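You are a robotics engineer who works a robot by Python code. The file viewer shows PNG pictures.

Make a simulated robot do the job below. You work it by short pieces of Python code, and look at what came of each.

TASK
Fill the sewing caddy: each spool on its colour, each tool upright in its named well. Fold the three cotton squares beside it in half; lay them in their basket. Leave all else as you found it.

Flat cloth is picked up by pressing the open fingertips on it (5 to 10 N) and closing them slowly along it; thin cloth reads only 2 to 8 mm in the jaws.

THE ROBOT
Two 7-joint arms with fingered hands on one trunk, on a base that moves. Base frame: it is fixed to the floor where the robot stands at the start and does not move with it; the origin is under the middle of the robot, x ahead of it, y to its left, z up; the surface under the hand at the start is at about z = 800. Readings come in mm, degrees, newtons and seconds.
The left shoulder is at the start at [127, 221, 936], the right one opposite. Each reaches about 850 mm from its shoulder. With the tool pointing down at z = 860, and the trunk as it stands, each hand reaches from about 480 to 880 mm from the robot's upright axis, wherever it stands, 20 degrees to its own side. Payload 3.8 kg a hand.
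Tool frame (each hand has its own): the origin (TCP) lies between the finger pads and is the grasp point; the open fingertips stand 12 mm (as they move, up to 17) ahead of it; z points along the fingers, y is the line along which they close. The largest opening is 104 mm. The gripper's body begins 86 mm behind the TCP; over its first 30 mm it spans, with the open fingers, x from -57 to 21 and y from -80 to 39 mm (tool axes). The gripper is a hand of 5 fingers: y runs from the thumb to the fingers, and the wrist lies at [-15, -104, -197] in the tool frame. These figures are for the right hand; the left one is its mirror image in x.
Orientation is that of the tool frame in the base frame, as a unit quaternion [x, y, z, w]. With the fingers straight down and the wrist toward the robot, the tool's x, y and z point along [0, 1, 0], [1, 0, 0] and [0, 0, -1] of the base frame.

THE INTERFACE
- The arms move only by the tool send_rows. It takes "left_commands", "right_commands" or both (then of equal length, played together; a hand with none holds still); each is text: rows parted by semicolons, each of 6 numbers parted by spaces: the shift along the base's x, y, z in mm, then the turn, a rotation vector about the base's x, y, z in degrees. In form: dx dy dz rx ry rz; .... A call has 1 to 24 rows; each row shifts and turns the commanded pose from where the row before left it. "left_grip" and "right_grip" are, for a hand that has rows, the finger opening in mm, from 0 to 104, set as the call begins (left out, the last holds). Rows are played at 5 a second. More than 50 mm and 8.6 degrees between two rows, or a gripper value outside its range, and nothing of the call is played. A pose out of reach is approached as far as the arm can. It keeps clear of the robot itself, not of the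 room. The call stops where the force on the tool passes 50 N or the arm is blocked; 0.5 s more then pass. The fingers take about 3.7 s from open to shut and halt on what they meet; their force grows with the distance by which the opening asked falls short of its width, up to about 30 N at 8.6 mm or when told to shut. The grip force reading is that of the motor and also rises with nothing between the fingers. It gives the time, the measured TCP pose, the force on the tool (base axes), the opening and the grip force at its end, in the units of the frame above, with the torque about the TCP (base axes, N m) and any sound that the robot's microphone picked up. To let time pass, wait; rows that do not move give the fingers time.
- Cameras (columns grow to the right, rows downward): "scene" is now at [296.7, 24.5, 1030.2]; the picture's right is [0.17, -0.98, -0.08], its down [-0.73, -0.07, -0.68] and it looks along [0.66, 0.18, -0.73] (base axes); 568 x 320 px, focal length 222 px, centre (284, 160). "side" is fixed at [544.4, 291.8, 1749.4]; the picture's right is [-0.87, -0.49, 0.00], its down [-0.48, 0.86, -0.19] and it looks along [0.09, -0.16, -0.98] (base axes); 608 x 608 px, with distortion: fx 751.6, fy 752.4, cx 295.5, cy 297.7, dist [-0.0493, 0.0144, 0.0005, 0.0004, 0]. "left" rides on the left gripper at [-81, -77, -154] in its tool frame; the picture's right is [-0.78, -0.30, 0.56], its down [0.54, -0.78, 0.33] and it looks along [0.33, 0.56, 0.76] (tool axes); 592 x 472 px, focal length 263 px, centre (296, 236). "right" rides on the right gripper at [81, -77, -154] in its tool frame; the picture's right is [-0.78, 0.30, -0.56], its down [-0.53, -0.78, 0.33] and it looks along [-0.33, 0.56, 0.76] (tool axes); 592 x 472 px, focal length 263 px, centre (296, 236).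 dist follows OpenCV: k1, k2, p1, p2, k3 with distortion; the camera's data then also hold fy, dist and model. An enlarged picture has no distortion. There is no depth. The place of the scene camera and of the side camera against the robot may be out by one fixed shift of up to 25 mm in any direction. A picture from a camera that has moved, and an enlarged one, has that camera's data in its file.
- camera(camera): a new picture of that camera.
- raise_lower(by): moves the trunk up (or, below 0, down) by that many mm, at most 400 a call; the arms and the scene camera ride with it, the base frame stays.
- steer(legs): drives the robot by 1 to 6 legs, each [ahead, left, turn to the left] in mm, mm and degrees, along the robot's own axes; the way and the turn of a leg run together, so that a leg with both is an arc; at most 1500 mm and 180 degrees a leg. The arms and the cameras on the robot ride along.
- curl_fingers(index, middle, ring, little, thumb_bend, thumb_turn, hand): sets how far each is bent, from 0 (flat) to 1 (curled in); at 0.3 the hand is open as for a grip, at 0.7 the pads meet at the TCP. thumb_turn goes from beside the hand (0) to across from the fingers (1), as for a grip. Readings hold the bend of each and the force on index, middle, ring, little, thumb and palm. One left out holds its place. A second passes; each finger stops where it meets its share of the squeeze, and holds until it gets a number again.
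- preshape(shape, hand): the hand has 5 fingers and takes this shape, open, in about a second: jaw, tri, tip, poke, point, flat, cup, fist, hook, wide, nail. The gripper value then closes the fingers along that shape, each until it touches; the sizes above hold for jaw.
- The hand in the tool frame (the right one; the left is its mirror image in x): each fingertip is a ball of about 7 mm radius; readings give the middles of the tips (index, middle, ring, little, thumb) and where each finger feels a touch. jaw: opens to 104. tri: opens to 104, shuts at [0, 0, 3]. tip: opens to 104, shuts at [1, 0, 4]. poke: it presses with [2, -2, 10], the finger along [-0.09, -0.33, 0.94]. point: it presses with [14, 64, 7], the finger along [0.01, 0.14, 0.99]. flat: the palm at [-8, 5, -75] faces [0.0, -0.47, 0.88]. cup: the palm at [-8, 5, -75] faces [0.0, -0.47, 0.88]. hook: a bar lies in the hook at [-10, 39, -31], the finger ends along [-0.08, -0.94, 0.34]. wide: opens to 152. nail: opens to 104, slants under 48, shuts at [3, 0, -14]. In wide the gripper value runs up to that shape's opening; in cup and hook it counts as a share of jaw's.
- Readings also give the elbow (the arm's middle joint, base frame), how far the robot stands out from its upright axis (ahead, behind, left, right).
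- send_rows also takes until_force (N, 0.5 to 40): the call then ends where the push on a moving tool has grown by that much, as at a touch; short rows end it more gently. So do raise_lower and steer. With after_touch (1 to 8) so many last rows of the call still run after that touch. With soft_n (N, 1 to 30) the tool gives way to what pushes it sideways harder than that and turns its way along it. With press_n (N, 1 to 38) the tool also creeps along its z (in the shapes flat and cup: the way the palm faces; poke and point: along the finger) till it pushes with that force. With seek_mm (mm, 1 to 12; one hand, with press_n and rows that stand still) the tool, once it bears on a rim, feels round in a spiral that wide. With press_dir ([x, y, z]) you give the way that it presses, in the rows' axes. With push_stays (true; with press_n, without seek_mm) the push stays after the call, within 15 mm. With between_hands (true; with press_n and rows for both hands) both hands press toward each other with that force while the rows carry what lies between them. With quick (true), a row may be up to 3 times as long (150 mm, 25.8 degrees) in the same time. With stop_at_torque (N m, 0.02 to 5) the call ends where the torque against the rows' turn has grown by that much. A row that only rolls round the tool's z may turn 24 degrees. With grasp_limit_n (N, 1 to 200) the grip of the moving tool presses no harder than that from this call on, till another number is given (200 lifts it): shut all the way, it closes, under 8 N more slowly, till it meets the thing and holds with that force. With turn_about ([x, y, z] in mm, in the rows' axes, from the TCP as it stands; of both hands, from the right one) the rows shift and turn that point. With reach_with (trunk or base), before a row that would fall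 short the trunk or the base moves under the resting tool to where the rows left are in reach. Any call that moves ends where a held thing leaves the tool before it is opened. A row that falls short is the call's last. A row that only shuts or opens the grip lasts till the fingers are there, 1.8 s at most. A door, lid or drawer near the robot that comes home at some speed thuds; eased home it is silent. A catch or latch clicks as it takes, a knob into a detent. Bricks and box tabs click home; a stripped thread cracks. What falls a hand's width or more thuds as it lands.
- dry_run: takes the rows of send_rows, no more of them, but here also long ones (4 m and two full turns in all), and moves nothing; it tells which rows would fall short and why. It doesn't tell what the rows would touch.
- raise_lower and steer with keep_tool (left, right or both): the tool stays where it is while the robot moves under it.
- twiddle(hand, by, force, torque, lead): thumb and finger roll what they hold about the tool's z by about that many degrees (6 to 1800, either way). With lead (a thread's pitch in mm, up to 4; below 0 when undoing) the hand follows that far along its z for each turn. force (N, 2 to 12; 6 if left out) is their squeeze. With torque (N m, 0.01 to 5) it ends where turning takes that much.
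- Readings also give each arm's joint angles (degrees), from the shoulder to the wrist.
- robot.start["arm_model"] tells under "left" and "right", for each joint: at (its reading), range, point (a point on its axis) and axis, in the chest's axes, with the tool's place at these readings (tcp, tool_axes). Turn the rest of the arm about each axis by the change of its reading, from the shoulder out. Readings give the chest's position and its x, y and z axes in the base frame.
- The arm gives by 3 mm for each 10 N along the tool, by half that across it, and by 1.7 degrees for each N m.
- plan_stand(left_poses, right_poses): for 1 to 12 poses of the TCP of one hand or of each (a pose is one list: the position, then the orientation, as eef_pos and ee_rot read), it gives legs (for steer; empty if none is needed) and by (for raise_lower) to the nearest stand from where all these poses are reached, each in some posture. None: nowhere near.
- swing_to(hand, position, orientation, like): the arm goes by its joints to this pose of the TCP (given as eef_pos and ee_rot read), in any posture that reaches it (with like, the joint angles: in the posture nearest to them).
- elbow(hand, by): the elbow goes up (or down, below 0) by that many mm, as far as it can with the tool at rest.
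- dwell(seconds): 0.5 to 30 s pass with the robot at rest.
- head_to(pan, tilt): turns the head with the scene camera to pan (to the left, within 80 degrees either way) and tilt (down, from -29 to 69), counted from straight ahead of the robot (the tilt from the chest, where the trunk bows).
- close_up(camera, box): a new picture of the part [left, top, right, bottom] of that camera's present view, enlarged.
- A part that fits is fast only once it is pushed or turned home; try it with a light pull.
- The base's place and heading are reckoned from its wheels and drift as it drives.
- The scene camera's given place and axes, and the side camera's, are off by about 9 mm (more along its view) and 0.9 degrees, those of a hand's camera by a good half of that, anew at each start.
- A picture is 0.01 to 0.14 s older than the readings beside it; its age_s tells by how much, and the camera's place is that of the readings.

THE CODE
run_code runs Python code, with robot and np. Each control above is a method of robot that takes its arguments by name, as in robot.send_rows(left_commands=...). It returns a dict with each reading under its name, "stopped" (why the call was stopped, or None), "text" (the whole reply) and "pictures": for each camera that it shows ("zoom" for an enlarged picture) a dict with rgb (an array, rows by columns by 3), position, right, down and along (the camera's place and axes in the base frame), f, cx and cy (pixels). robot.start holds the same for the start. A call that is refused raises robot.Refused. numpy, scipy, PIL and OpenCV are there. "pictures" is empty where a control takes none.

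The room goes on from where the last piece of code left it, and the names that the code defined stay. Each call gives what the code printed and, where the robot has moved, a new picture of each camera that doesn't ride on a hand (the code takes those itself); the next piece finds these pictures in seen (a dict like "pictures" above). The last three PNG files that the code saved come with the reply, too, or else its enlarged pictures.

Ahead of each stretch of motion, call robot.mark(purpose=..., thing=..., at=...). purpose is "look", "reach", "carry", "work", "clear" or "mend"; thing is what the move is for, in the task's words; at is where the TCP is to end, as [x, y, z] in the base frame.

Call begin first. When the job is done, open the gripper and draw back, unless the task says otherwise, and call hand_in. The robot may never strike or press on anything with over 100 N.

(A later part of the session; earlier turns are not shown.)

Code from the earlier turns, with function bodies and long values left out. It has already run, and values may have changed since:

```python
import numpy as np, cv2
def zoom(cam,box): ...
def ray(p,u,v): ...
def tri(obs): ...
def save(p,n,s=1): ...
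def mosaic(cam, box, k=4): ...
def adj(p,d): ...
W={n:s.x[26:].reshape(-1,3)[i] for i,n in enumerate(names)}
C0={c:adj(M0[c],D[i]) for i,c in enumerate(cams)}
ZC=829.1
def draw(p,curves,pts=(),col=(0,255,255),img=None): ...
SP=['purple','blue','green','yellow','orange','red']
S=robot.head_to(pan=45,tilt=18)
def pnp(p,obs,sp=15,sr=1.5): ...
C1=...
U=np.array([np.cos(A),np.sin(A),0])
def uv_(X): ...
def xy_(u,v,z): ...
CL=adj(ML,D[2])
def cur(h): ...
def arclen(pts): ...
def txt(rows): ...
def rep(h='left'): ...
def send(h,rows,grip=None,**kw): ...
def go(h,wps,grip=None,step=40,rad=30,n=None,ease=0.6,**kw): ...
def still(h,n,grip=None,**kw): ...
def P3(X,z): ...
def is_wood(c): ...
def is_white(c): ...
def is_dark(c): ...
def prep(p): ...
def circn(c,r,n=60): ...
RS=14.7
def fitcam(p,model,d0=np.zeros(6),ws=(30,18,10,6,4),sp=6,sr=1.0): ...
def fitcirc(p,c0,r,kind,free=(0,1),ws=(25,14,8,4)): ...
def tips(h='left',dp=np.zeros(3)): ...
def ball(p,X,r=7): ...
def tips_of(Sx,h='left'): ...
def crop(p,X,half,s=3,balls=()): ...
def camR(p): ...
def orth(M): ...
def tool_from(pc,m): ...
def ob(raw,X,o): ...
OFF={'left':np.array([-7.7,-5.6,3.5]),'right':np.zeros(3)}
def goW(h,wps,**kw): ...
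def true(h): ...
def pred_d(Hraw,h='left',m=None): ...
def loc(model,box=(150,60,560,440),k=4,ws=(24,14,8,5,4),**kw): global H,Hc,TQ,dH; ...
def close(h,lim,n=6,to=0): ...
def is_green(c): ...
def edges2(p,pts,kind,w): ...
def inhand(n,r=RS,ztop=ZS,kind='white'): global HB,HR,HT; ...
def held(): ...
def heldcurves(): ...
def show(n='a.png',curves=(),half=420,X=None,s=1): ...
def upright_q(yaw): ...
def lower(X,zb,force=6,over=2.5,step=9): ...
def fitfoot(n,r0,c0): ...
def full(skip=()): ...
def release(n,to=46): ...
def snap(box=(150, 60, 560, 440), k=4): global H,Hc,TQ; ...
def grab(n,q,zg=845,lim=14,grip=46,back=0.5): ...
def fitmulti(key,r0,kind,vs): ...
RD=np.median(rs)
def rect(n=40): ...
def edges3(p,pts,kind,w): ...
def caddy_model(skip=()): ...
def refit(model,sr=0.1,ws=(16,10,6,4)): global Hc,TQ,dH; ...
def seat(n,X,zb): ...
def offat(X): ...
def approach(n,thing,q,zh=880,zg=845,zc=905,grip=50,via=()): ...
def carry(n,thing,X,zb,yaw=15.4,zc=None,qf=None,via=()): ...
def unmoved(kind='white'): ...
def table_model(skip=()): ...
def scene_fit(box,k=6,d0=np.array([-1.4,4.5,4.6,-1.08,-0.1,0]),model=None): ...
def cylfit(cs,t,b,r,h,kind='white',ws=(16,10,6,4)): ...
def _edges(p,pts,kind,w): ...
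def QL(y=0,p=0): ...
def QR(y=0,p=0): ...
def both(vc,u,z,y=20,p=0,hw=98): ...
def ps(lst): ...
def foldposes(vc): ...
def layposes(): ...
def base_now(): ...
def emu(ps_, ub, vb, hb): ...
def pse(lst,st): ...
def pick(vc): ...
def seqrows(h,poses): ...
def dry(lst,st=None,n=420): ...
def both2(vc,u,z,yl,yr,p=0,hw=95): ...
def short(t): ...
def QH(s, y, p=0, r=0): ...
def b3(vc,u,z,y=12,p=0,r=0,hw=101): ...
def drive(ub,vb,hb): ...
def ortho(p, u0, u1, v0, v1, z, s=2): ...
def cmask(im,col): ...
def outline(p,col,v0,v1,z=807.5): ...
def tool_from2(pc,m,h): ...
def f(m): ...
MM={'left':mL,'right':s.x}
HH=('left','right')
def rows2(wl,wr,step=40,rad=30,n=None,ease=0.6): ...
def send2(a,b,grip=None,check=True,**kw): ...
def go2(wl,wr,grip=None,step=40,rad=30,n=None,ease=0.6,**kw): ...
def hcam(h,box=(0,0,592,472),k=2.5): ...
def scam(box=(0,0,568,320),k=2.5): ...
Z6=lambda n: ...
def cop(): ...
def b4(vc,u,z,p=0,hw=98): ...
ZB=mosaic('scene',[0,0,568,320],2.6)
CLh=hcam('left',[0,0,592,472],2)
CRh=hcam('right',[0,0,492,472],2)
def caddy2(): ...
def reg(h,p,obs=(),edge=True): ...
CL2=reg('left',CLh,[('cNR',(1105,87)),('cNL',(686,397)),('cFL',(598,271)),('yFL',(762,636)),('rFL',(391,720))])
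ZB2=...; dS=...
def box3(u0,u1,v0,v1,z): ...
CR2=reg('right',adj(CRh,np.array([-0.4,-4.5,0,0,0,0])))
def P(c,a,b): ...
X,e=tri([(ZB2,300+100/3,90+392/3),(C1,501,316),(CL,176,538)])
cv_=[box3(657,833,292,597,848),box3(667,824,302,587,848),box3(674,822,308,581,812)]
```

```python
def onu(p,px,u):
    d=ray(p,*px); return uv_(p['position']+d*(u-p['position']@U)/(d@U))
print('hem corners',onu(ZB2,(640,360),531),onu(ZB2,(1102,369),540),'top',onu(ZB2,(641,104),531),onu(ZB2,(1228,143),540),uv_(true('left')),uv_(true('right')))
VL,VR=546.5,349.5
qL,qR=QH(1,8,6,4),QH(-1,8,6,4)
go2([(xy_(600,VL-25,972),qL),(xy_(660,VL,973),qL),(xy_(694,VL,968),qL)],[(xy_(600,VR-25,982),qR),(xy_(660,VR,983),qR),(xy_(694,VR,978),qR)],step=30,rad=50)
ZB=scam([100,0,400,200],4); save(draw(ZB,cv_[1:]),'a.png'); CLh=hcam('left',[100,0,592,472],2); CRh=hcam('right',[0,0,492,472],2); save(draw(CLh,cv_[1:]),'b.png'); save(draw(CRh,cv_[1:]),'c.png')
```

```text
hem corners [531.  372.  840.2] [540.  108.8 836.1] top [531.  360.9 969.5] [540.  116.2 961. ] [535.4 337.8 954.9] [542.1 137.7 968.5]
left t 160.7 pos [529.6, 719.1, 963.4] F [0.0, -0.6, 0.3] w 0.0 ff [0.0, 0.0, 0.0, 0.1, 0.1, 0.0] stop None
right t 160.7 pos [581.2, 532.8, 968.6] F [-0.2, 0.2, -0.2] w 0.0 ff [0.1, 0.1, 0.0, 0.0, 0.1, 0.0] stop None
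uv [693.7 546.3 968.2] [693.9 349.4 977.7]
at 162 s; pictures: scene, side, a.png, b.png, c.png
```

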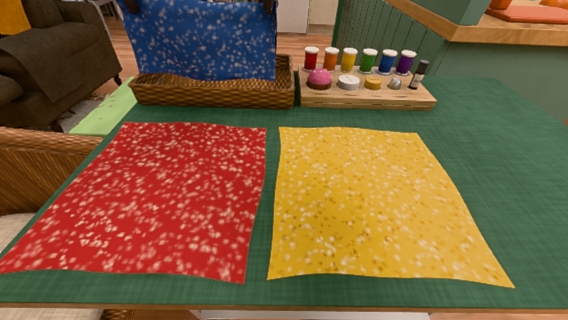

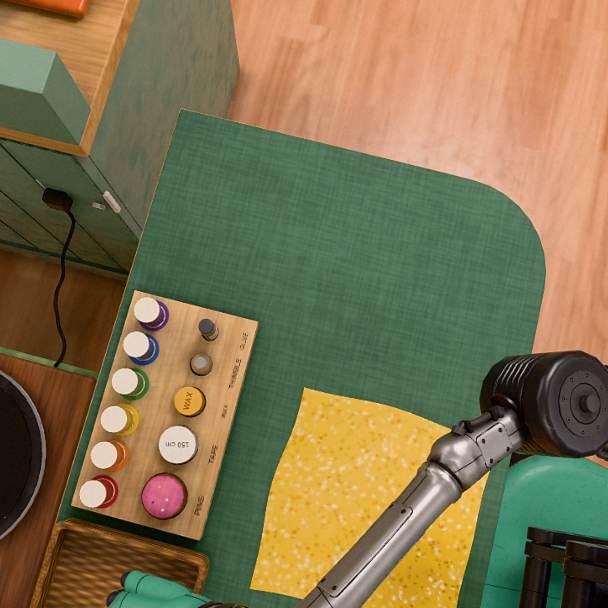

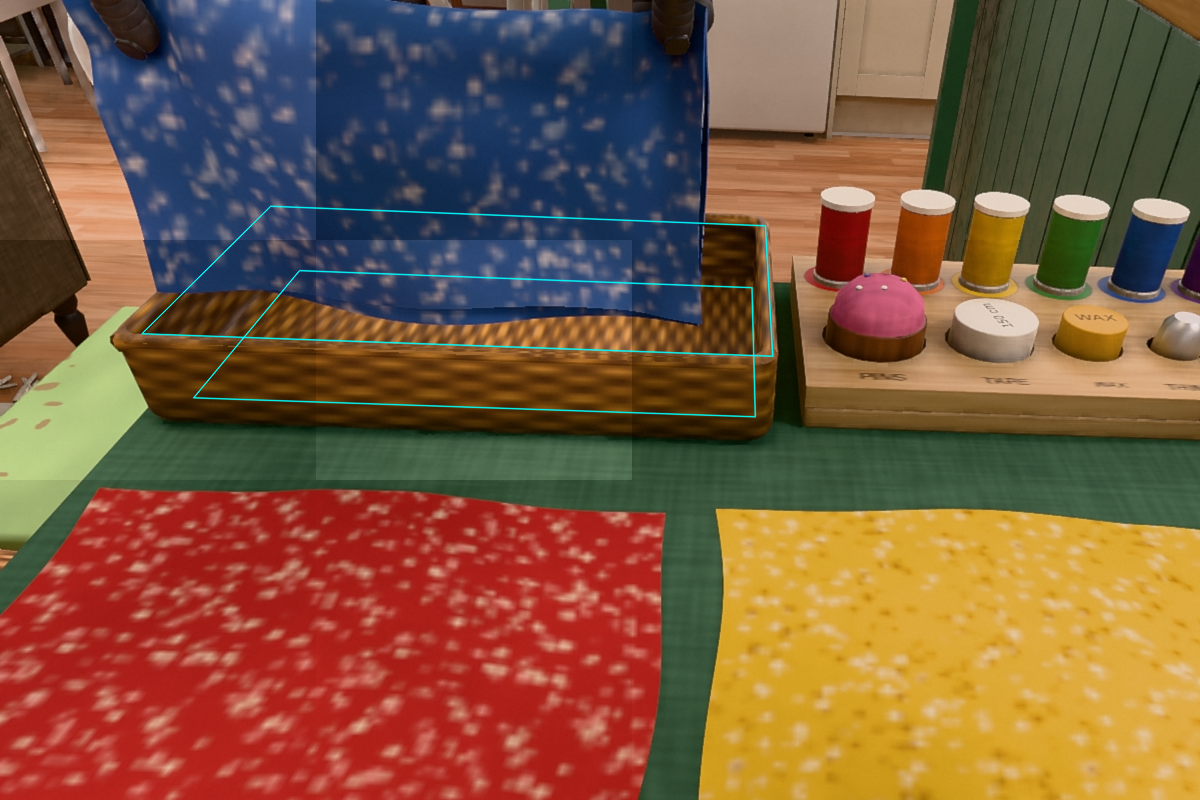

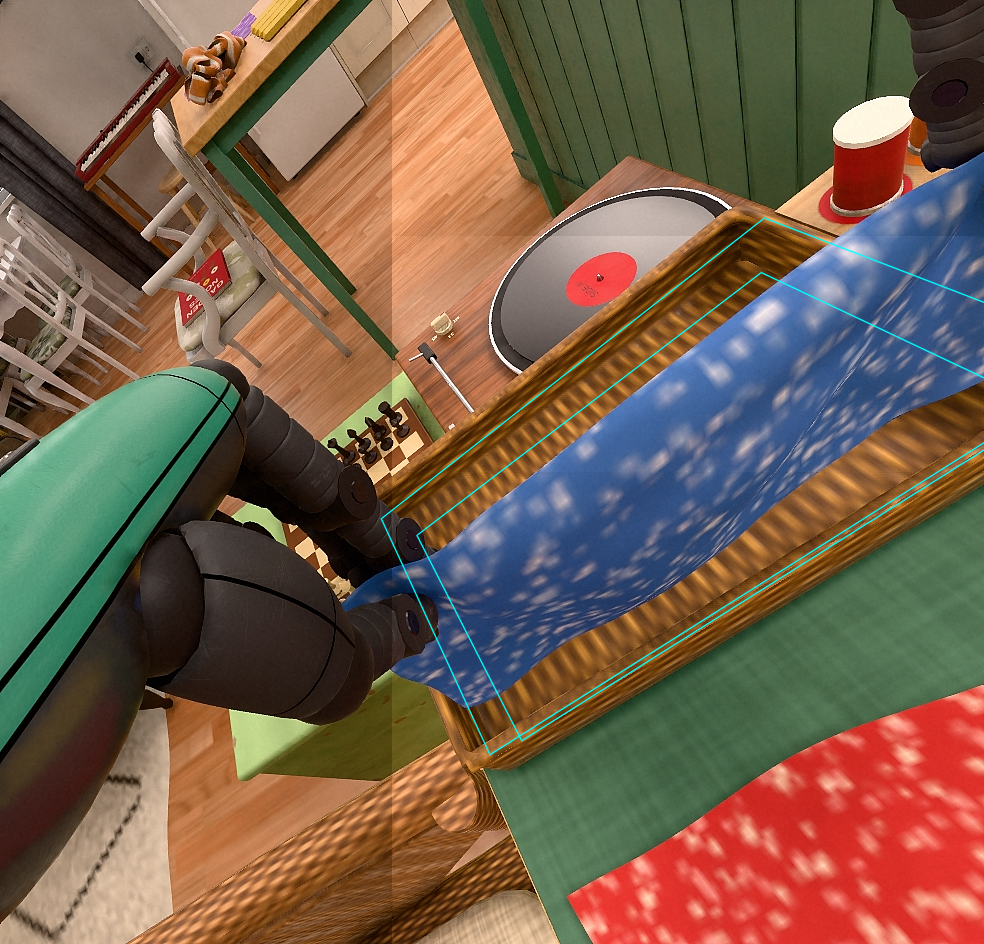

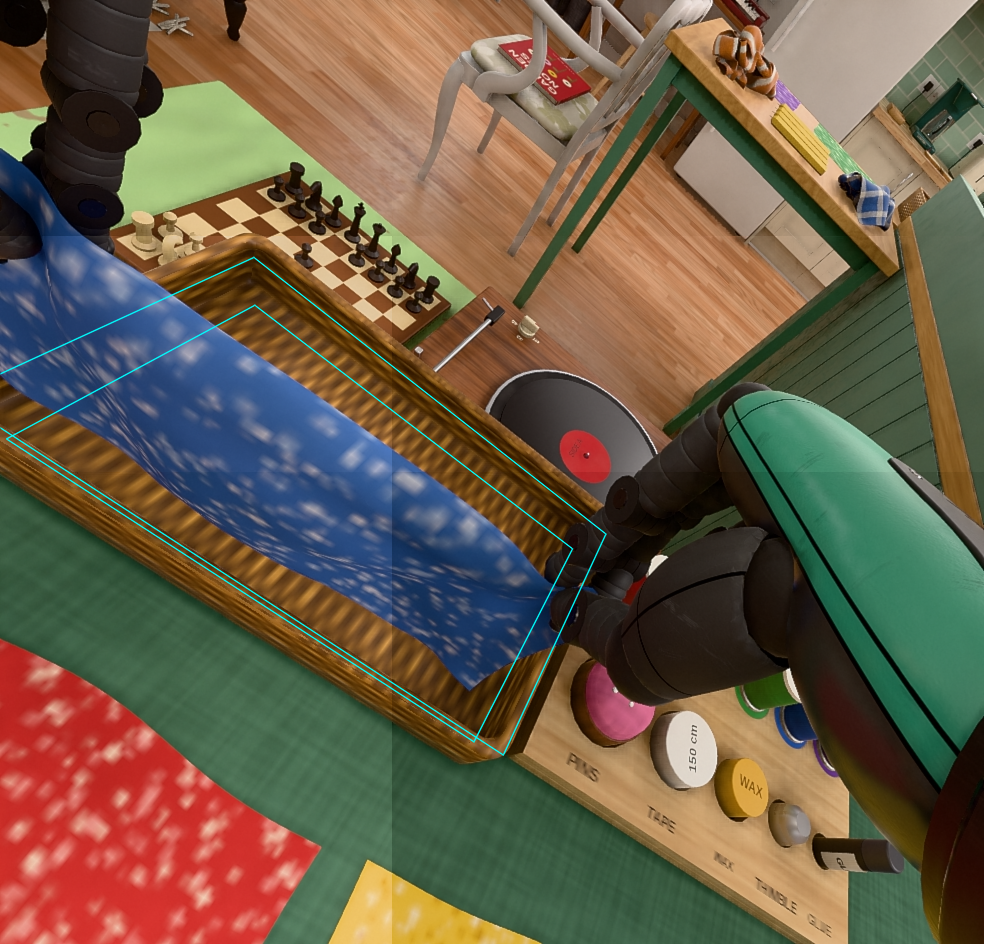

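```python
X,e=tri([(ZB,156,292),(CLh,468,707)]); print('left low',uv_(X),e)
X,e=tri([(ZB,701,324),(CRh,470,690)]); print('right low',uv_(X),e)
X,e=tri([(CLh,748,262),(CR2,1000/2,470/2)]); print('floor far right',uv_(X),e)
X,e=tri([(CLh,748,262),(C0['side'],45,1335)]); print('floor far right',uv_(X),e)
X,e=tri([(CRh,256,283),(ZB2,300+440/3,90+245/3)]); print('floor far left',uv_(X),e)
print(uv_(tips('left',OFF['left'])[4]),uv_(tips('left',OFF['left'])[0]),uv_(tips('right',OFF['right'])[4]),uv_(tips('right',OFF['right'])[0]))
ZS_=scam([0,110,568,310],2.6); save(ZS_,'a.png')
imy,YL,YR=outline(ZS_,'yellow',70,340,807); imr,RL,RR=outline(ZS_,'red',338,604,807); print(YL,YR,RL,RR)
outline(C0['side'],'yellow',70,340); outline(C1,'red',338,604);
```

```text
left low [686.2 583.8 858.5] [0.8921283001469378, 0.8921283001468665]
right low [682.1 335.3 854.6] [0.16747872369645306, 0.1674787236966073]
floor far right [826.1 311.6 818.9] [2.2461669544344693, 2.2461669544346092]
floor far right [827.6 313.9 823.6] [2.4200903237424747, 2.4200903237424014]
floor far left [841.1 596.3 806.8] [0.011312857139976682, 0.011312857140007777]
[680.8 548.5 964.4] [692.  537.4 965.7] [681.8 349.  974.7] [692.7 356.9 975. ]
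yellow sides at mid 76.5 327.0 | u range at pinches (np.float64(354.0), np.float64(599.5)) (np.float64(361.5), np.float64(604.0)) middle (np.float64(361.0), np.float64(609.5))
red sides at mid 345.5 594.5 | u range at pinches (np.float64(354.5), np.float64(599.5)) (np.float64(362.0), np.float64(604.5)) middle (np.float64(361.5), np.float64(608.0))
(np.float64(482.75), np.float64(306.0)) (np.float64(476.75), np.float64(97.5)) (np.float64(483.25), np.float64(573.5)) (np.float64(477.0), np.float64(366.5))
yellow sides at mid 76.0 224.0 | u range at pinches (np.float64(354.0), np.float64(600.5)) (np.float64(363.5), np.float64(576.0)) middle (np.float64(361.0), np.float64(604.5))
red sides at mid 343.5 592.5 | u range at pinches (np.float64(354.5), np.float64(600.0)) (np.float64(361.5), np.float64(604.5)) middle (np.float64(361.5), np.float64(609.5))
at 162 s; pictures: a.png
```

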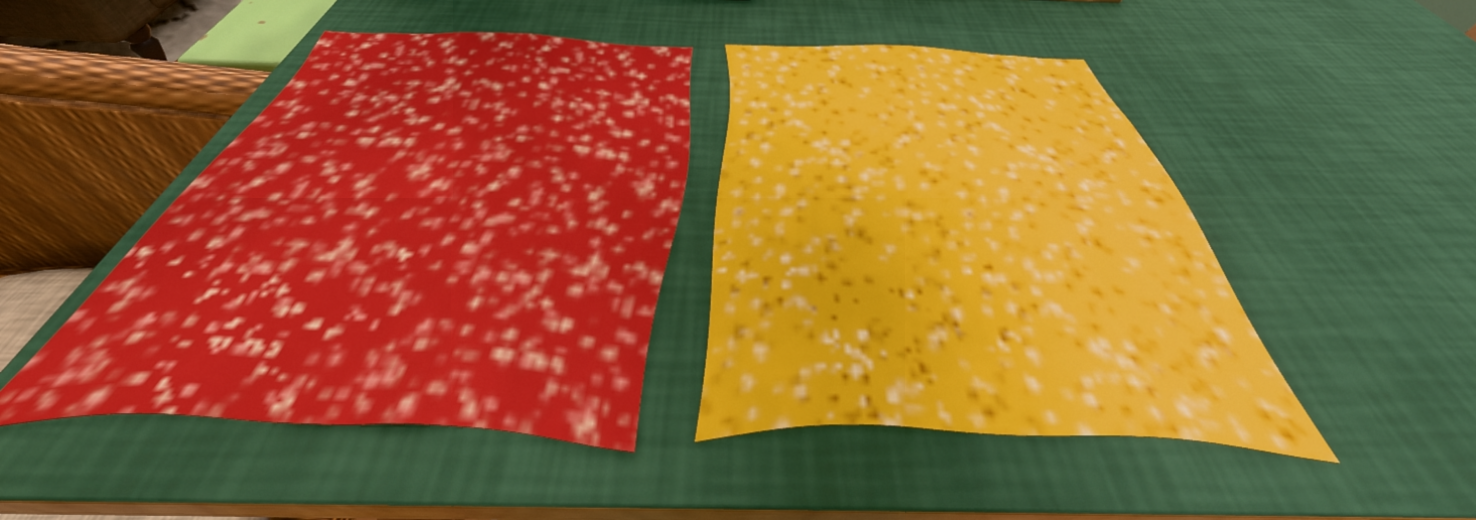

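```python
VL,VR=538.5,341.5
qL,qR=QH(1,8,8,4),QH(-1,8,8,4)
go2([(xy_(688,VL,935),None),(xy_(787,VL,843),qL)],[(xy_(688,VR,945),None),(xy_(797,VR,843),qR)],n=14,rad=10,ease=0.3)
ZB=scam([100,0,400,200],4); save(ZB,'a.png'); CLh=hcam('left',[100,0,592,472],2); CRh=hcam('right',[0,0,492,472],2); save(CLh,'b.png'); save(CRh,'c.png')
```

```text
left t 165.8 pos [622.0, 736.1, 837.5] F [0.1, -0.1, 0.2] w 0.0 ff [0.0, 0.1, 0.0, 0.1, 0.1, 0.1] stop None
right t 165.8 pos [682.9, 553.1, 834.8] F [-0.2, 0.0, 0.0] w 0.0 ff [0.0, 0.0, 0.0, 0.0, 0.0, 0.1] stop None
uv [787.3 538.2 842.3] [797.4 341.9 843.9]
at 166 s; pictures: scene, side, a.png, b.png, c.png
```

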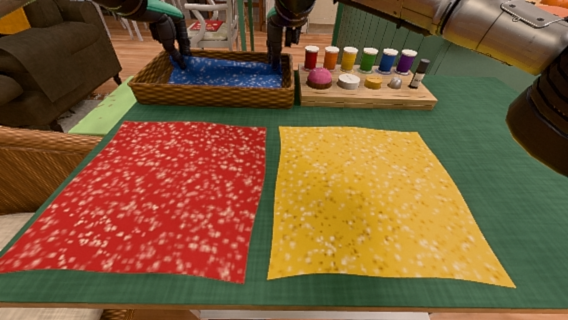

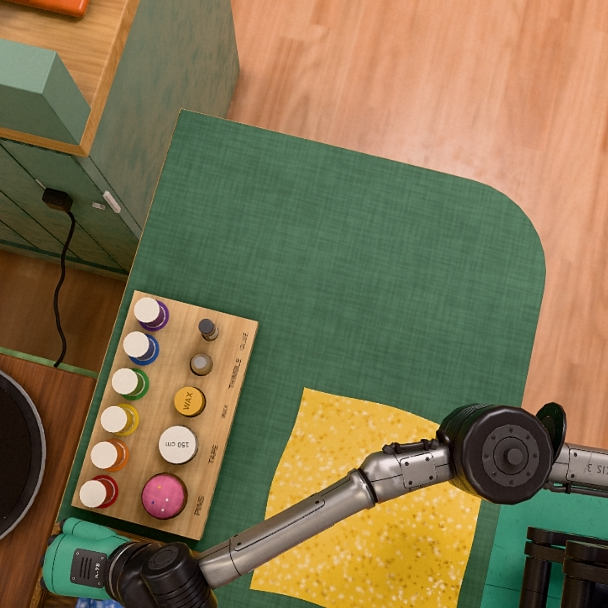

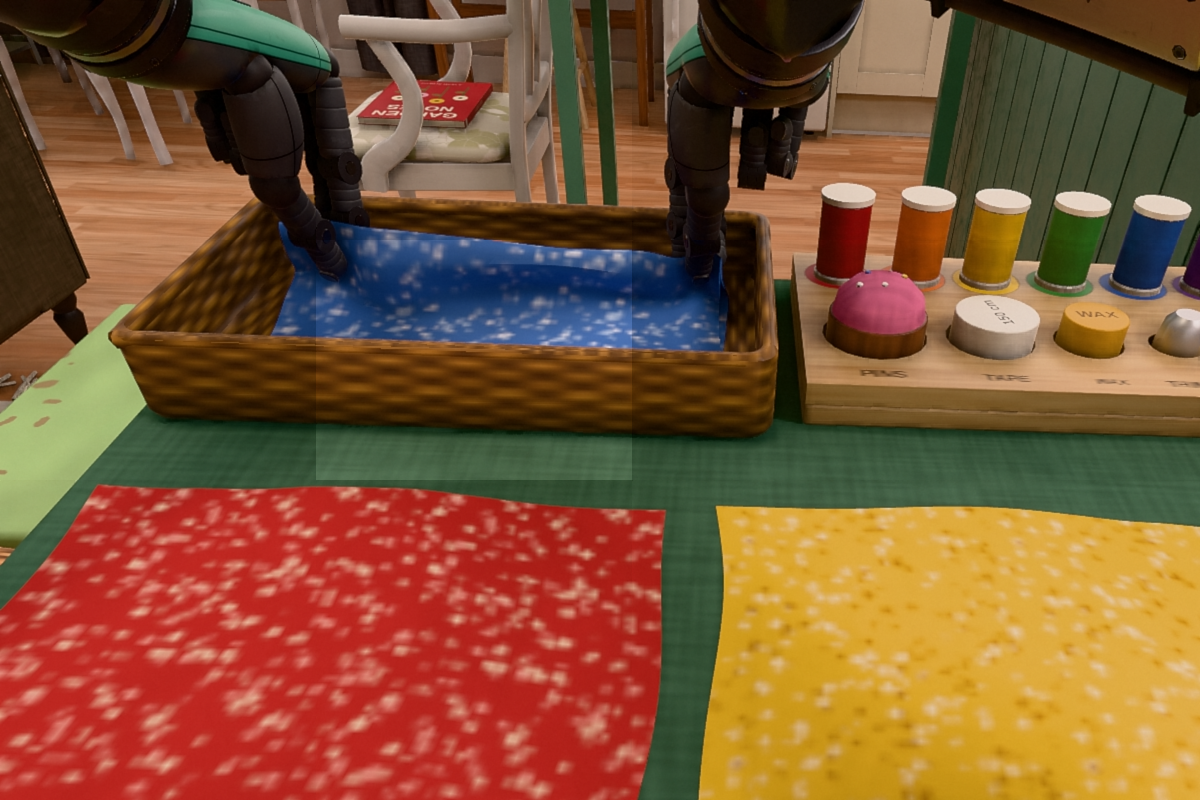

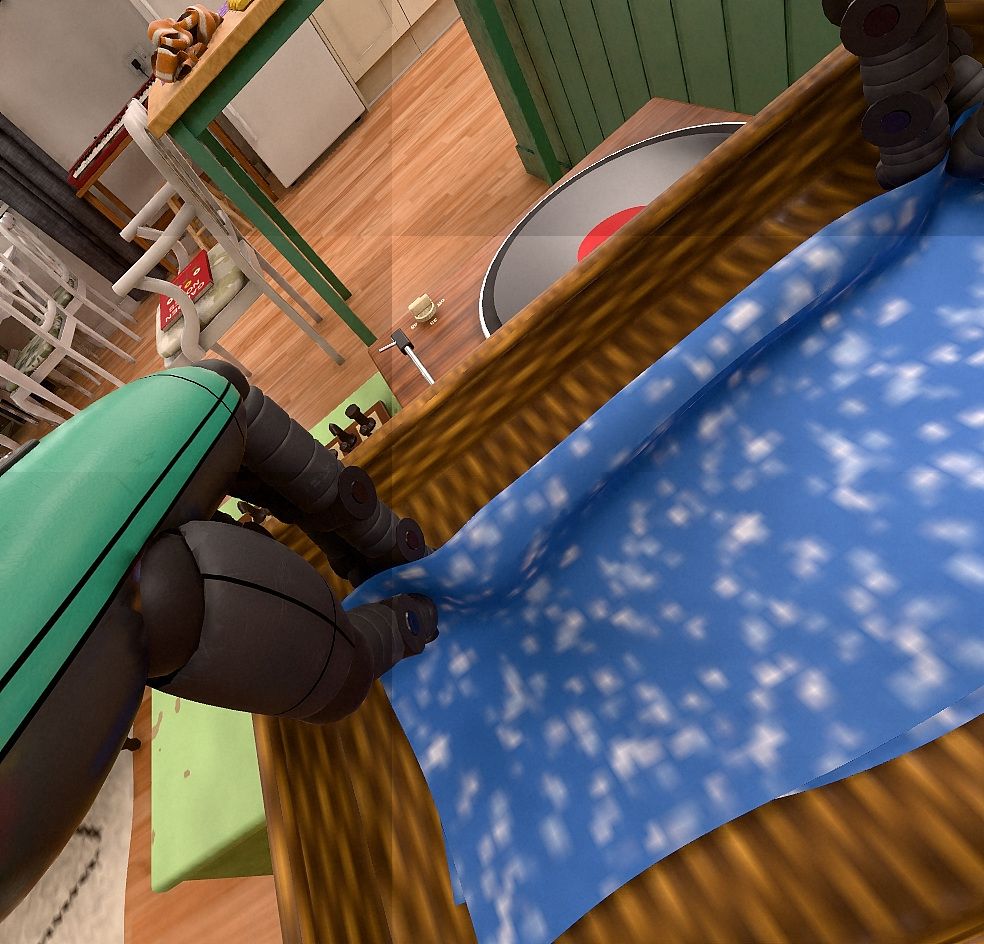

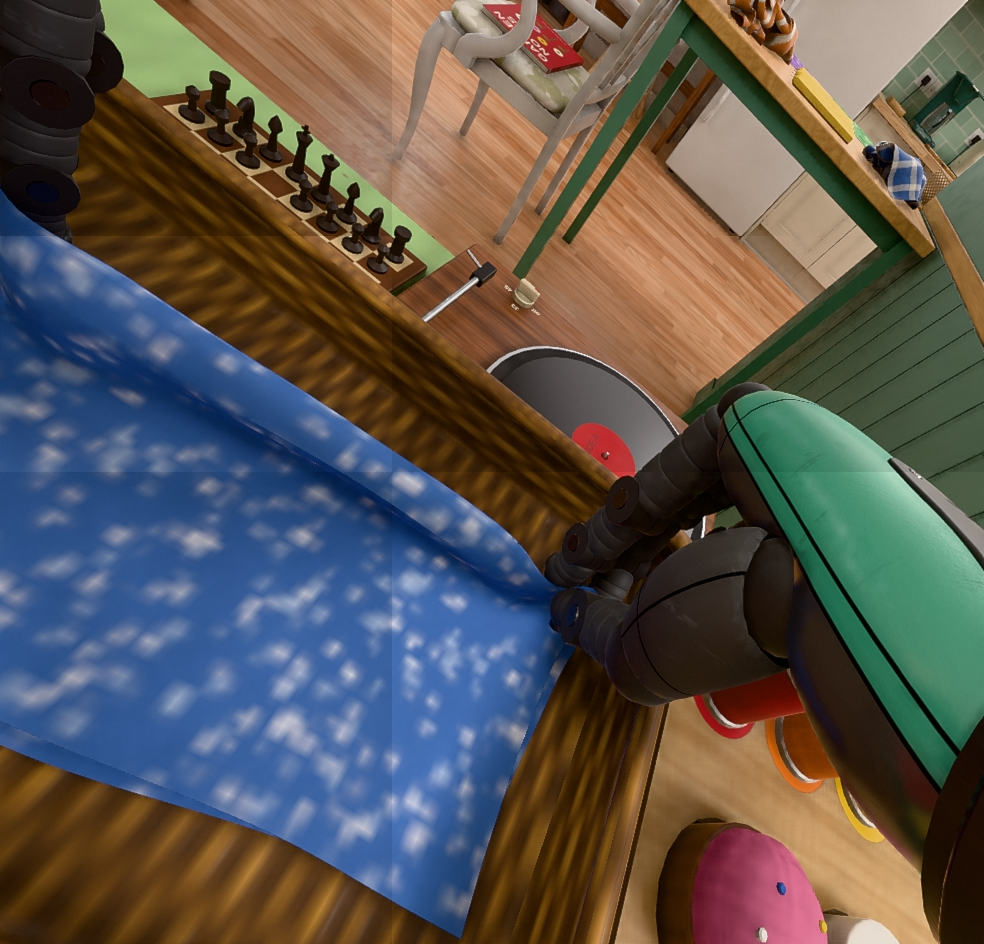

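```python
robot.mark(purpose='clear',thing='blue cotton square',at=list(xy_(795,VL,890)-OFF['left']))
send2(Z6(1),Z6(1),grip=18,check=False); print(S['left_fingertips'],S['right_fingertips'])
ZB=scam([130,20,330,120],5); save(ZB,'a.png'); CLh=hcam('left',[200,0,592,472],1.6); CRh=hcam('right',[0,0,392,472],1.6); save(np.hstack([CLh['rgb'],CRh['rgb']]),'b.png')
```

```text
left t 166.9 pos [622.1, 736.0, 837.5] F [0.0, -0.1, 0.3] w 17.2 ff [0.0, 0.0, 0.1, 0.0, 0.1, 0.1] stop None
right t 166.9 pos [683.0, 552.9, 834.7] F [0.0, 0.0, -0.2] w 19.4 ff [0.1, 0.1, 0.1, 0.0, 0.0, 0.0] stop None
uv [787.4 538.1 842.3] [797.4 341.7 843.8]
[[-8.9, 15.6, 3.3], [9.0, 15.4, 3.4], [25.5, -6.6, -54.6], [36.6, -8.2, -61.3], [0.0, -16.6, 3.5]] [[8.6, 16.2, 3.1], [-7.5, 16.7, 4.5], [-24.0, -6.9, -56.0], [-36.2, -8.4, -61.9], [0.0, -17.8, 3.3]]
at 167 s; pictures: scene, side, a.png, b.png
```

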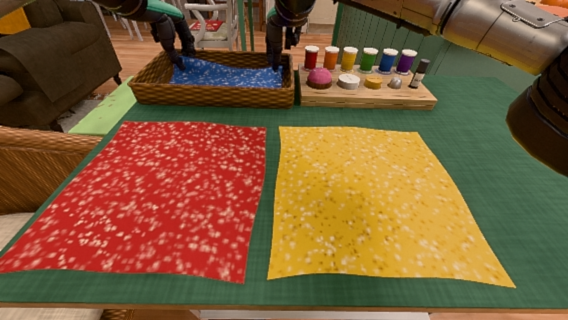

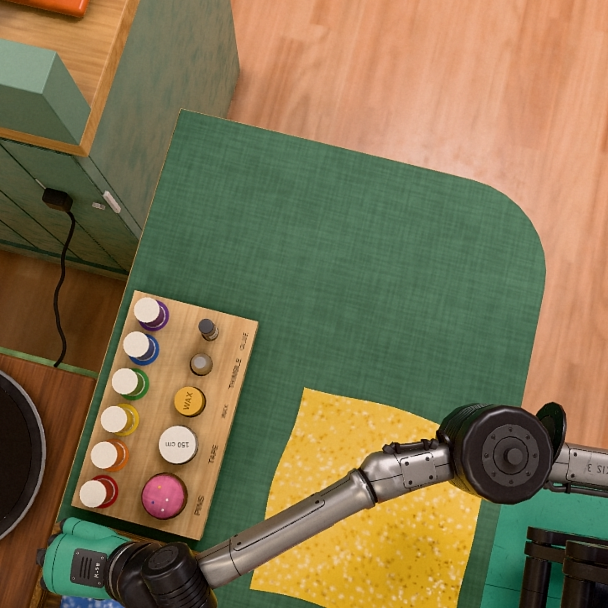

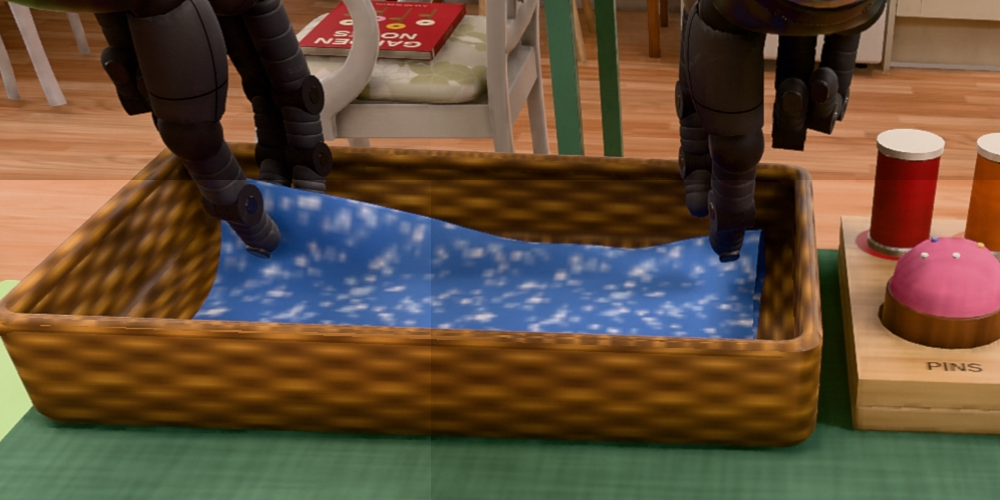

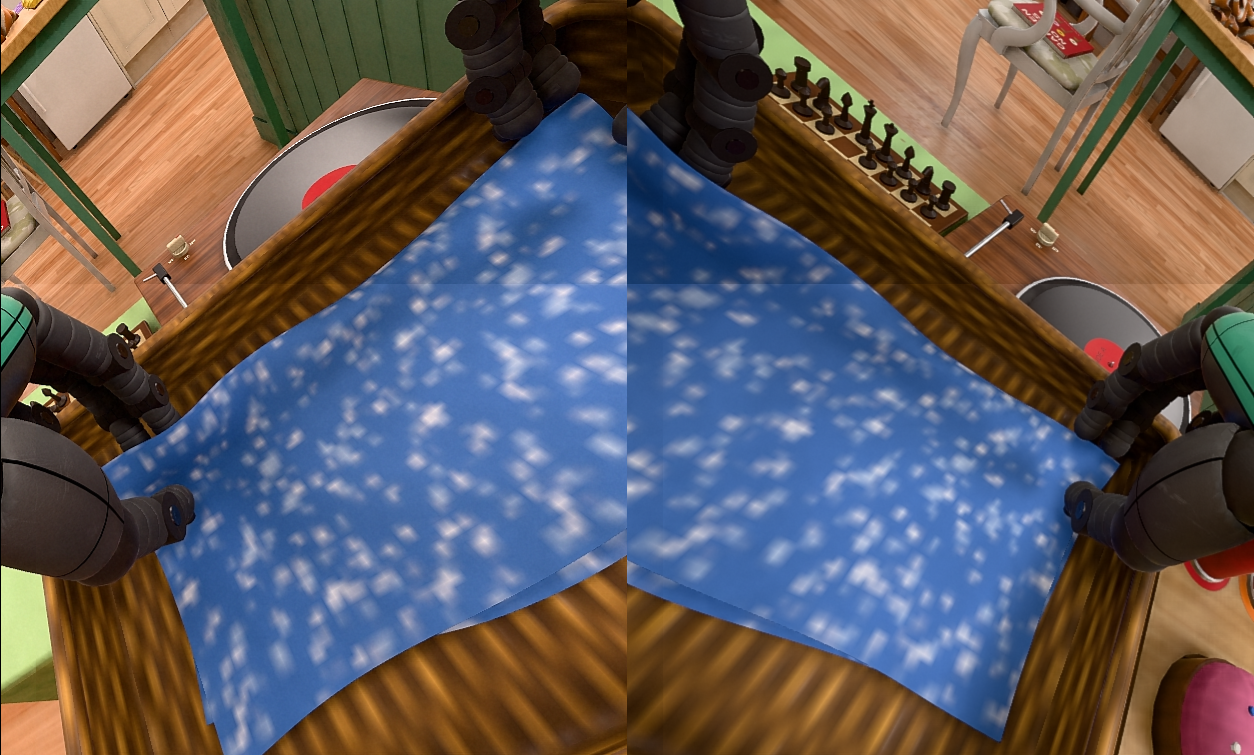

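```python
def clearout():
    pl,pr=uv_(true('left')),uv_(true('right'))
    go2([(xy_(pl[0]+5,pl[1],868),None),(xy_(pl[0]+3,pl[1],900),None)],[(xy_(pr[0]+2,pr[1],868),None),(xy_(pr[0],pr[1],900),None)],n=3,ease=0.2)
def baskpics():
    global ZB,CLh,CRh
    ZB=scam([130,20,330,120],5); save(ZB,'a.png'); CLh=hcam('left',[200,0,592,472],1.6); CRh=hcam('right',[0,0,392,472],1.6); save(np.hstack([CLh['rgb'],CRh['rgb']]),'b.png')
clearout(); baskpics()
PL,PR=(483.3,566.5),(477.8,373.5)
qL,qR=QH(1,8,-0.5,2.5),QH(-1,8,-0.3,2.5)
robot.mark(purpose='reach',thing='red cotton square',at=list(xy_(*PL,817)-OFF['left']))
go2([(xy_(640,555,905),None),(xy_(500,PL[1],880),qL),(xy_(*PL,840),qL)],[(xy_(640,361,905),None),(xy_(495,PR[1],880),qR),(xy_(*PR,840),qR)],grip=64,rad=40)
Z2=scam([0,40,400,300],3); save(draw(Z2,[ball(Z2,t) for h in HH for t in tips(h,OFF[h])[[0,1,4]]],[W['yNL'],W['rNR'],W['rFL'],W['yFL']]),'c.png')
print(S['left_fingertips'],S['right_fingertips'])
```

```text
left t 168.1 pos [625.1, 736.1, 895.0] F [0.2, -0.1, 0.6] w 17.4 ff [0.0, 0.0, 0.0, 0.0, 0.0, 0.0] stop None
right t 168.1 pos [682.8, 552.1, 890.5] F [-0.3, 0.3, 0.0] w 19.4 ff [0.0, 0.0, 0.0, 0.0, 0.0, 0.0] stop None
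uv [790.3 537.4 899.8] [797.  341.  899.6]
left t 170.7 pos [320.5, 683.1, 836.2] F [0.4, -0.3, 0.5] w 65.3 ff [0.0, 0.0, 0.0, 0.1, 0.1, 0.1] stop None
right t 170.7 pos [365.5, 498.7, 831.7] F [0.0, -0.1, 0.2] w 62.3 ff [0.0, 0.1, 0.0, 0.0, 0.0, 0.0] stop None
uv [482.6 567.1 841. ] [476.9 373.8 840.8]
[[-8.3, 38.7, 4.5], [8.6, 38.9, 4.5], [25.5, -6.6, -54.6], [36.6, -8.2, -61.3], [0.0, -39.9, 3.6]] [[10.0, 37.9, 4.7], [-9.5, 39.3, 4.4], [-23.5, -7.2, -54.8], [-36.2, -8.4, -61.9], [0.2, -39.8, 2.9]]
at 171 s; pictures: scene, side, a.png, b.png, c.png
```

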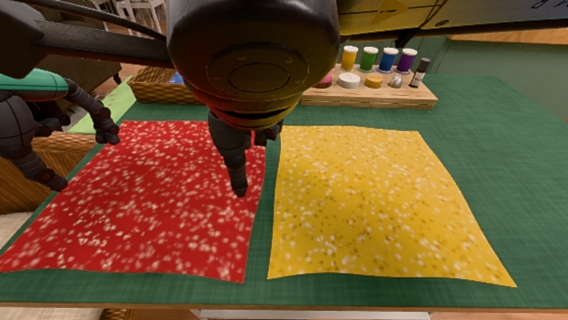

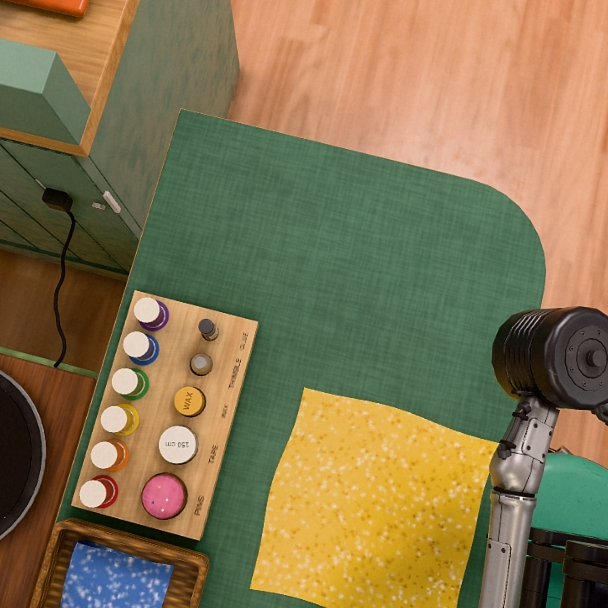

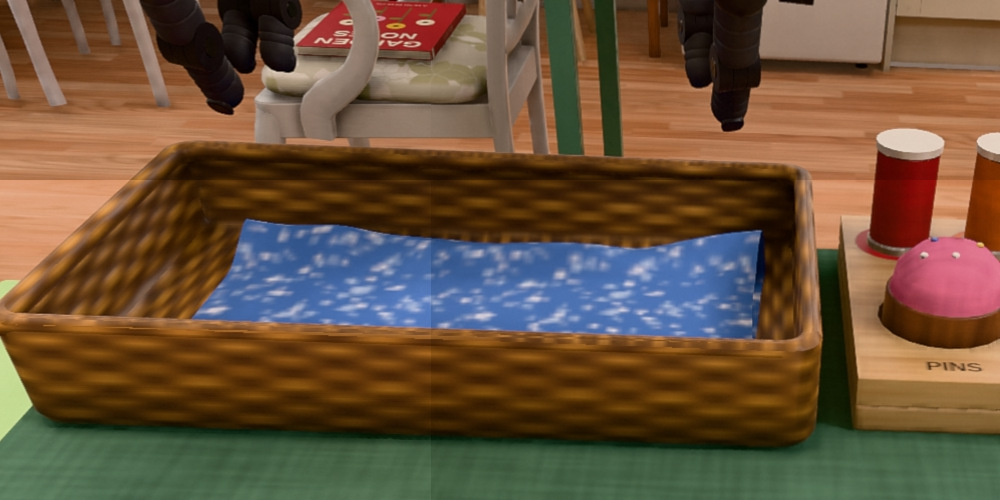

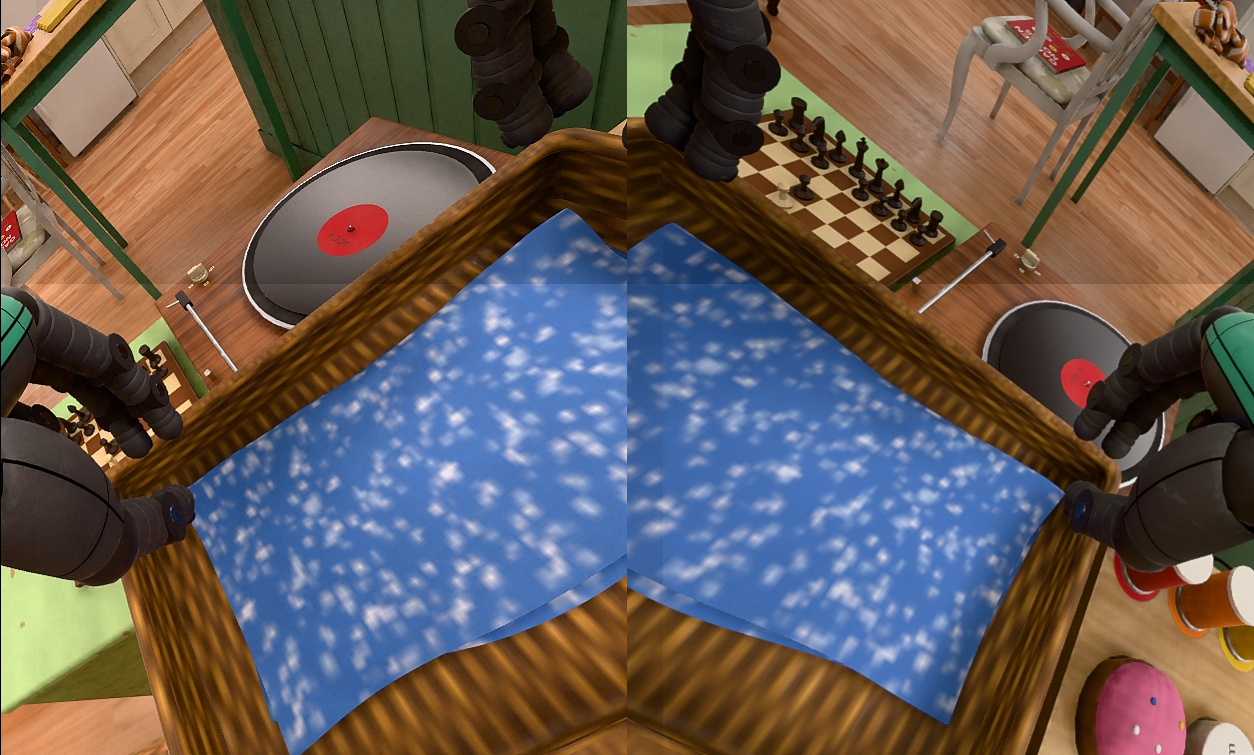

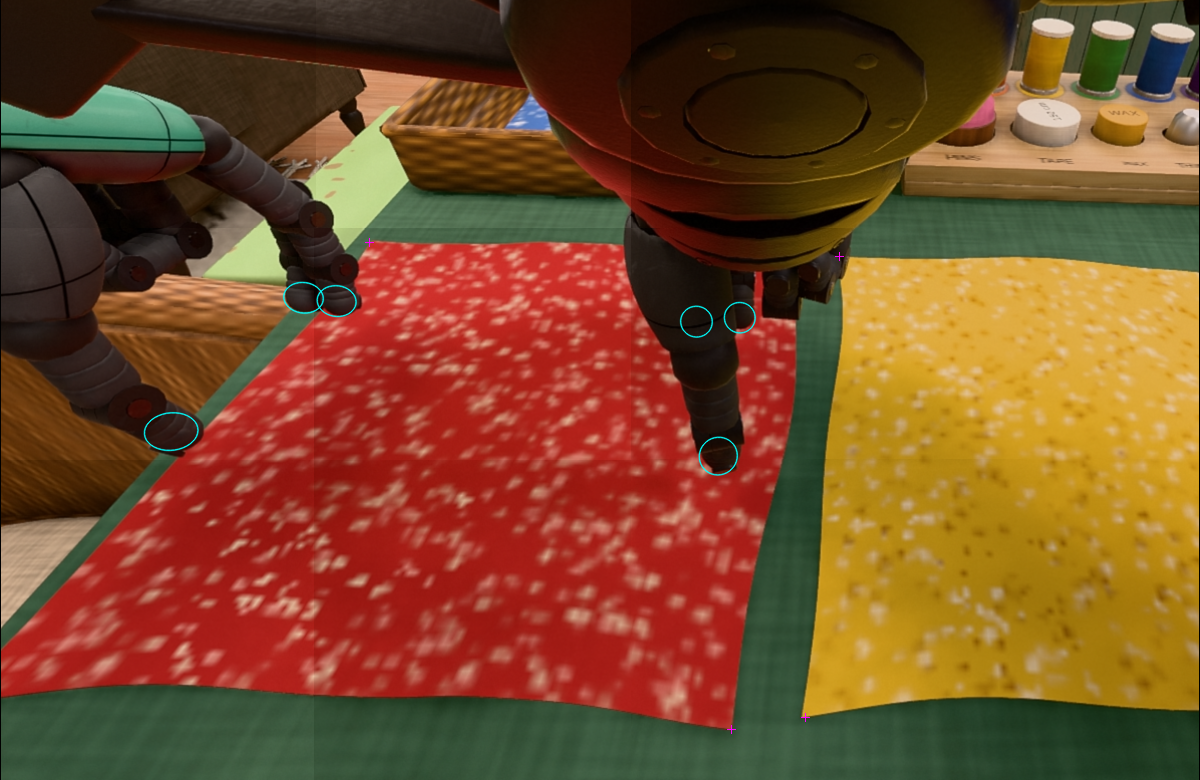

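```python
go2([(xy_(*PL,820.5),qL)],[(xy_(*PR,821.5),qR)],n=2)
robot.mark(purpose='work',thing='red cotton square',at=list(xy_(*PL,817)-OFF['left']))
send2(Z6(5),Z6(5),check=False,press_n=7); cop()
```

```text
left t 171.4 pos [321.6, 682.7, 815.1] F [0.3, -0.2, 0.6] w 65.3 ff [0.0, 0.0, 0.0, 0.1, 0.0, 0.0] stop None
right t 171.4 pos [367.2, 498.5, 811.8] F [-0.3, 0.0, 0.2] w 62.3 ff [0.0, 0.0, 0.1, 0.0, 0.0, 0.0] stop None
uv [483.5 566.5 819.9] [478.5 373.1 820.9]
left t 172.8 pos [322.0, 682.7, 810.7] F [0.3, 0.2, 7.2] w 65.6 ff [0.1, 0.2, 0.0, 0.0, 0.0, 0.1] stop None
right t 172.8 pos [367.7, 498.6, 808.7] F [0.1, -0.8, 7.4] w 62.7 ff [0.0, 0.0, 0.1, 0.0, 0.1, 0.1] stop None
uv [483.9 566.4 815.5] [479.  373.1 817.8]
left F [0.3 0.2 7.2] bears at [12.7  9.5] 
right F [ 0.1 -0.8  7.4] bears at [20.1 -8.3]
at 173 s; pictures: scene, side
```

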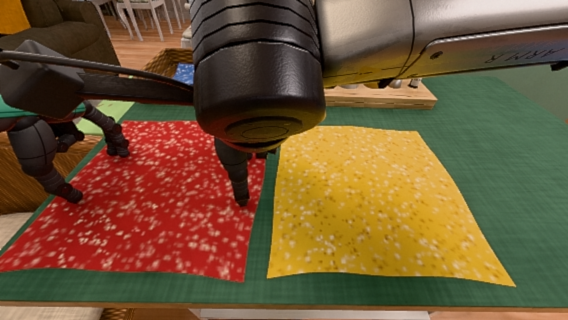

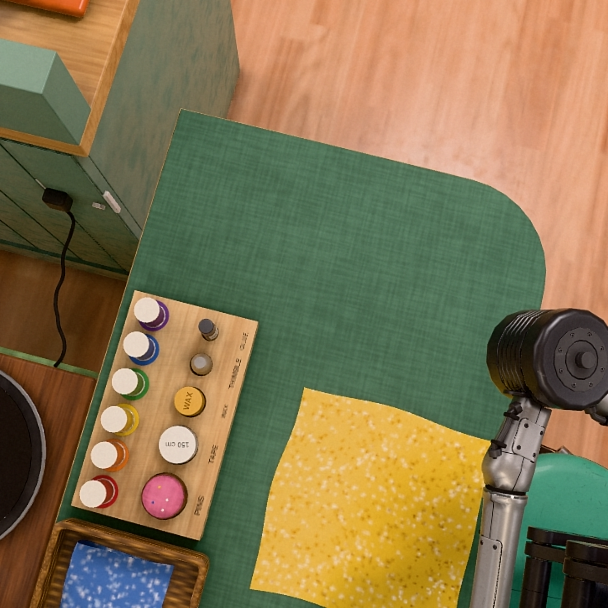

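```python
send2(Z6(14),Z6(14),grip=0,check=False,press_n=7,grasp_limit_n=25); cop(); print(S['left_fingertips'],S['right_fingertips'],S['left_finger_force'],S['right_finger_force'])
def pleatpics():
    global Z2
    Z2=scam([0,80,568,300],2.4); save(Z2,'a.png'); save(np.hstack([zoom('left',[200,150,440,390])['rgb'],zoom('right',[160,150,400,390])['rgb']]),'b.png',1.3)
pleatpics()
```

```text
left t 179.3 pos [321.4, 680.9, 811.2] F [0.1, -3.5, 7.7] w 0.0 ff [0.0, 0.0, 0.0, 0.1, 0.0, 0.1] stop None
right t 179.3 pos [365.7, 499.3, 807.4] F [-1.8, 2.4, 6.0] w 3.5 ff [0.4, 0.0, 0.0, 0.1, 0.0, 0.0] stop None
uv [482.8 564.8 816. ] [477.3 374.3 816.5]
left F [ 0.1 -3.5  7.7] bears at [-2.1 -7.5] 
right F [-1.8  2.4  6. ] bears at [0.9 3.2] [[5.7, 4.0, 10.8], None, None, None, None]
[[-7.0, 7.9, 5.0], [11.5, -15.6, -4.3], [25.2, -3.2, -64.8], [37.6, -4.7, -70.0], [-2.5, -4.3, 0.8]] [[9.0, 0.3, 3.3], [-8.6, 4.0, 1.1], [-24.9, -5.0, -65.6], [-37.0, -5.7, -70.3], [0.1, -11.1, 1.1]] 25.2 25.1
at 179 s; pictures: scene, side, a.png, b.png
```

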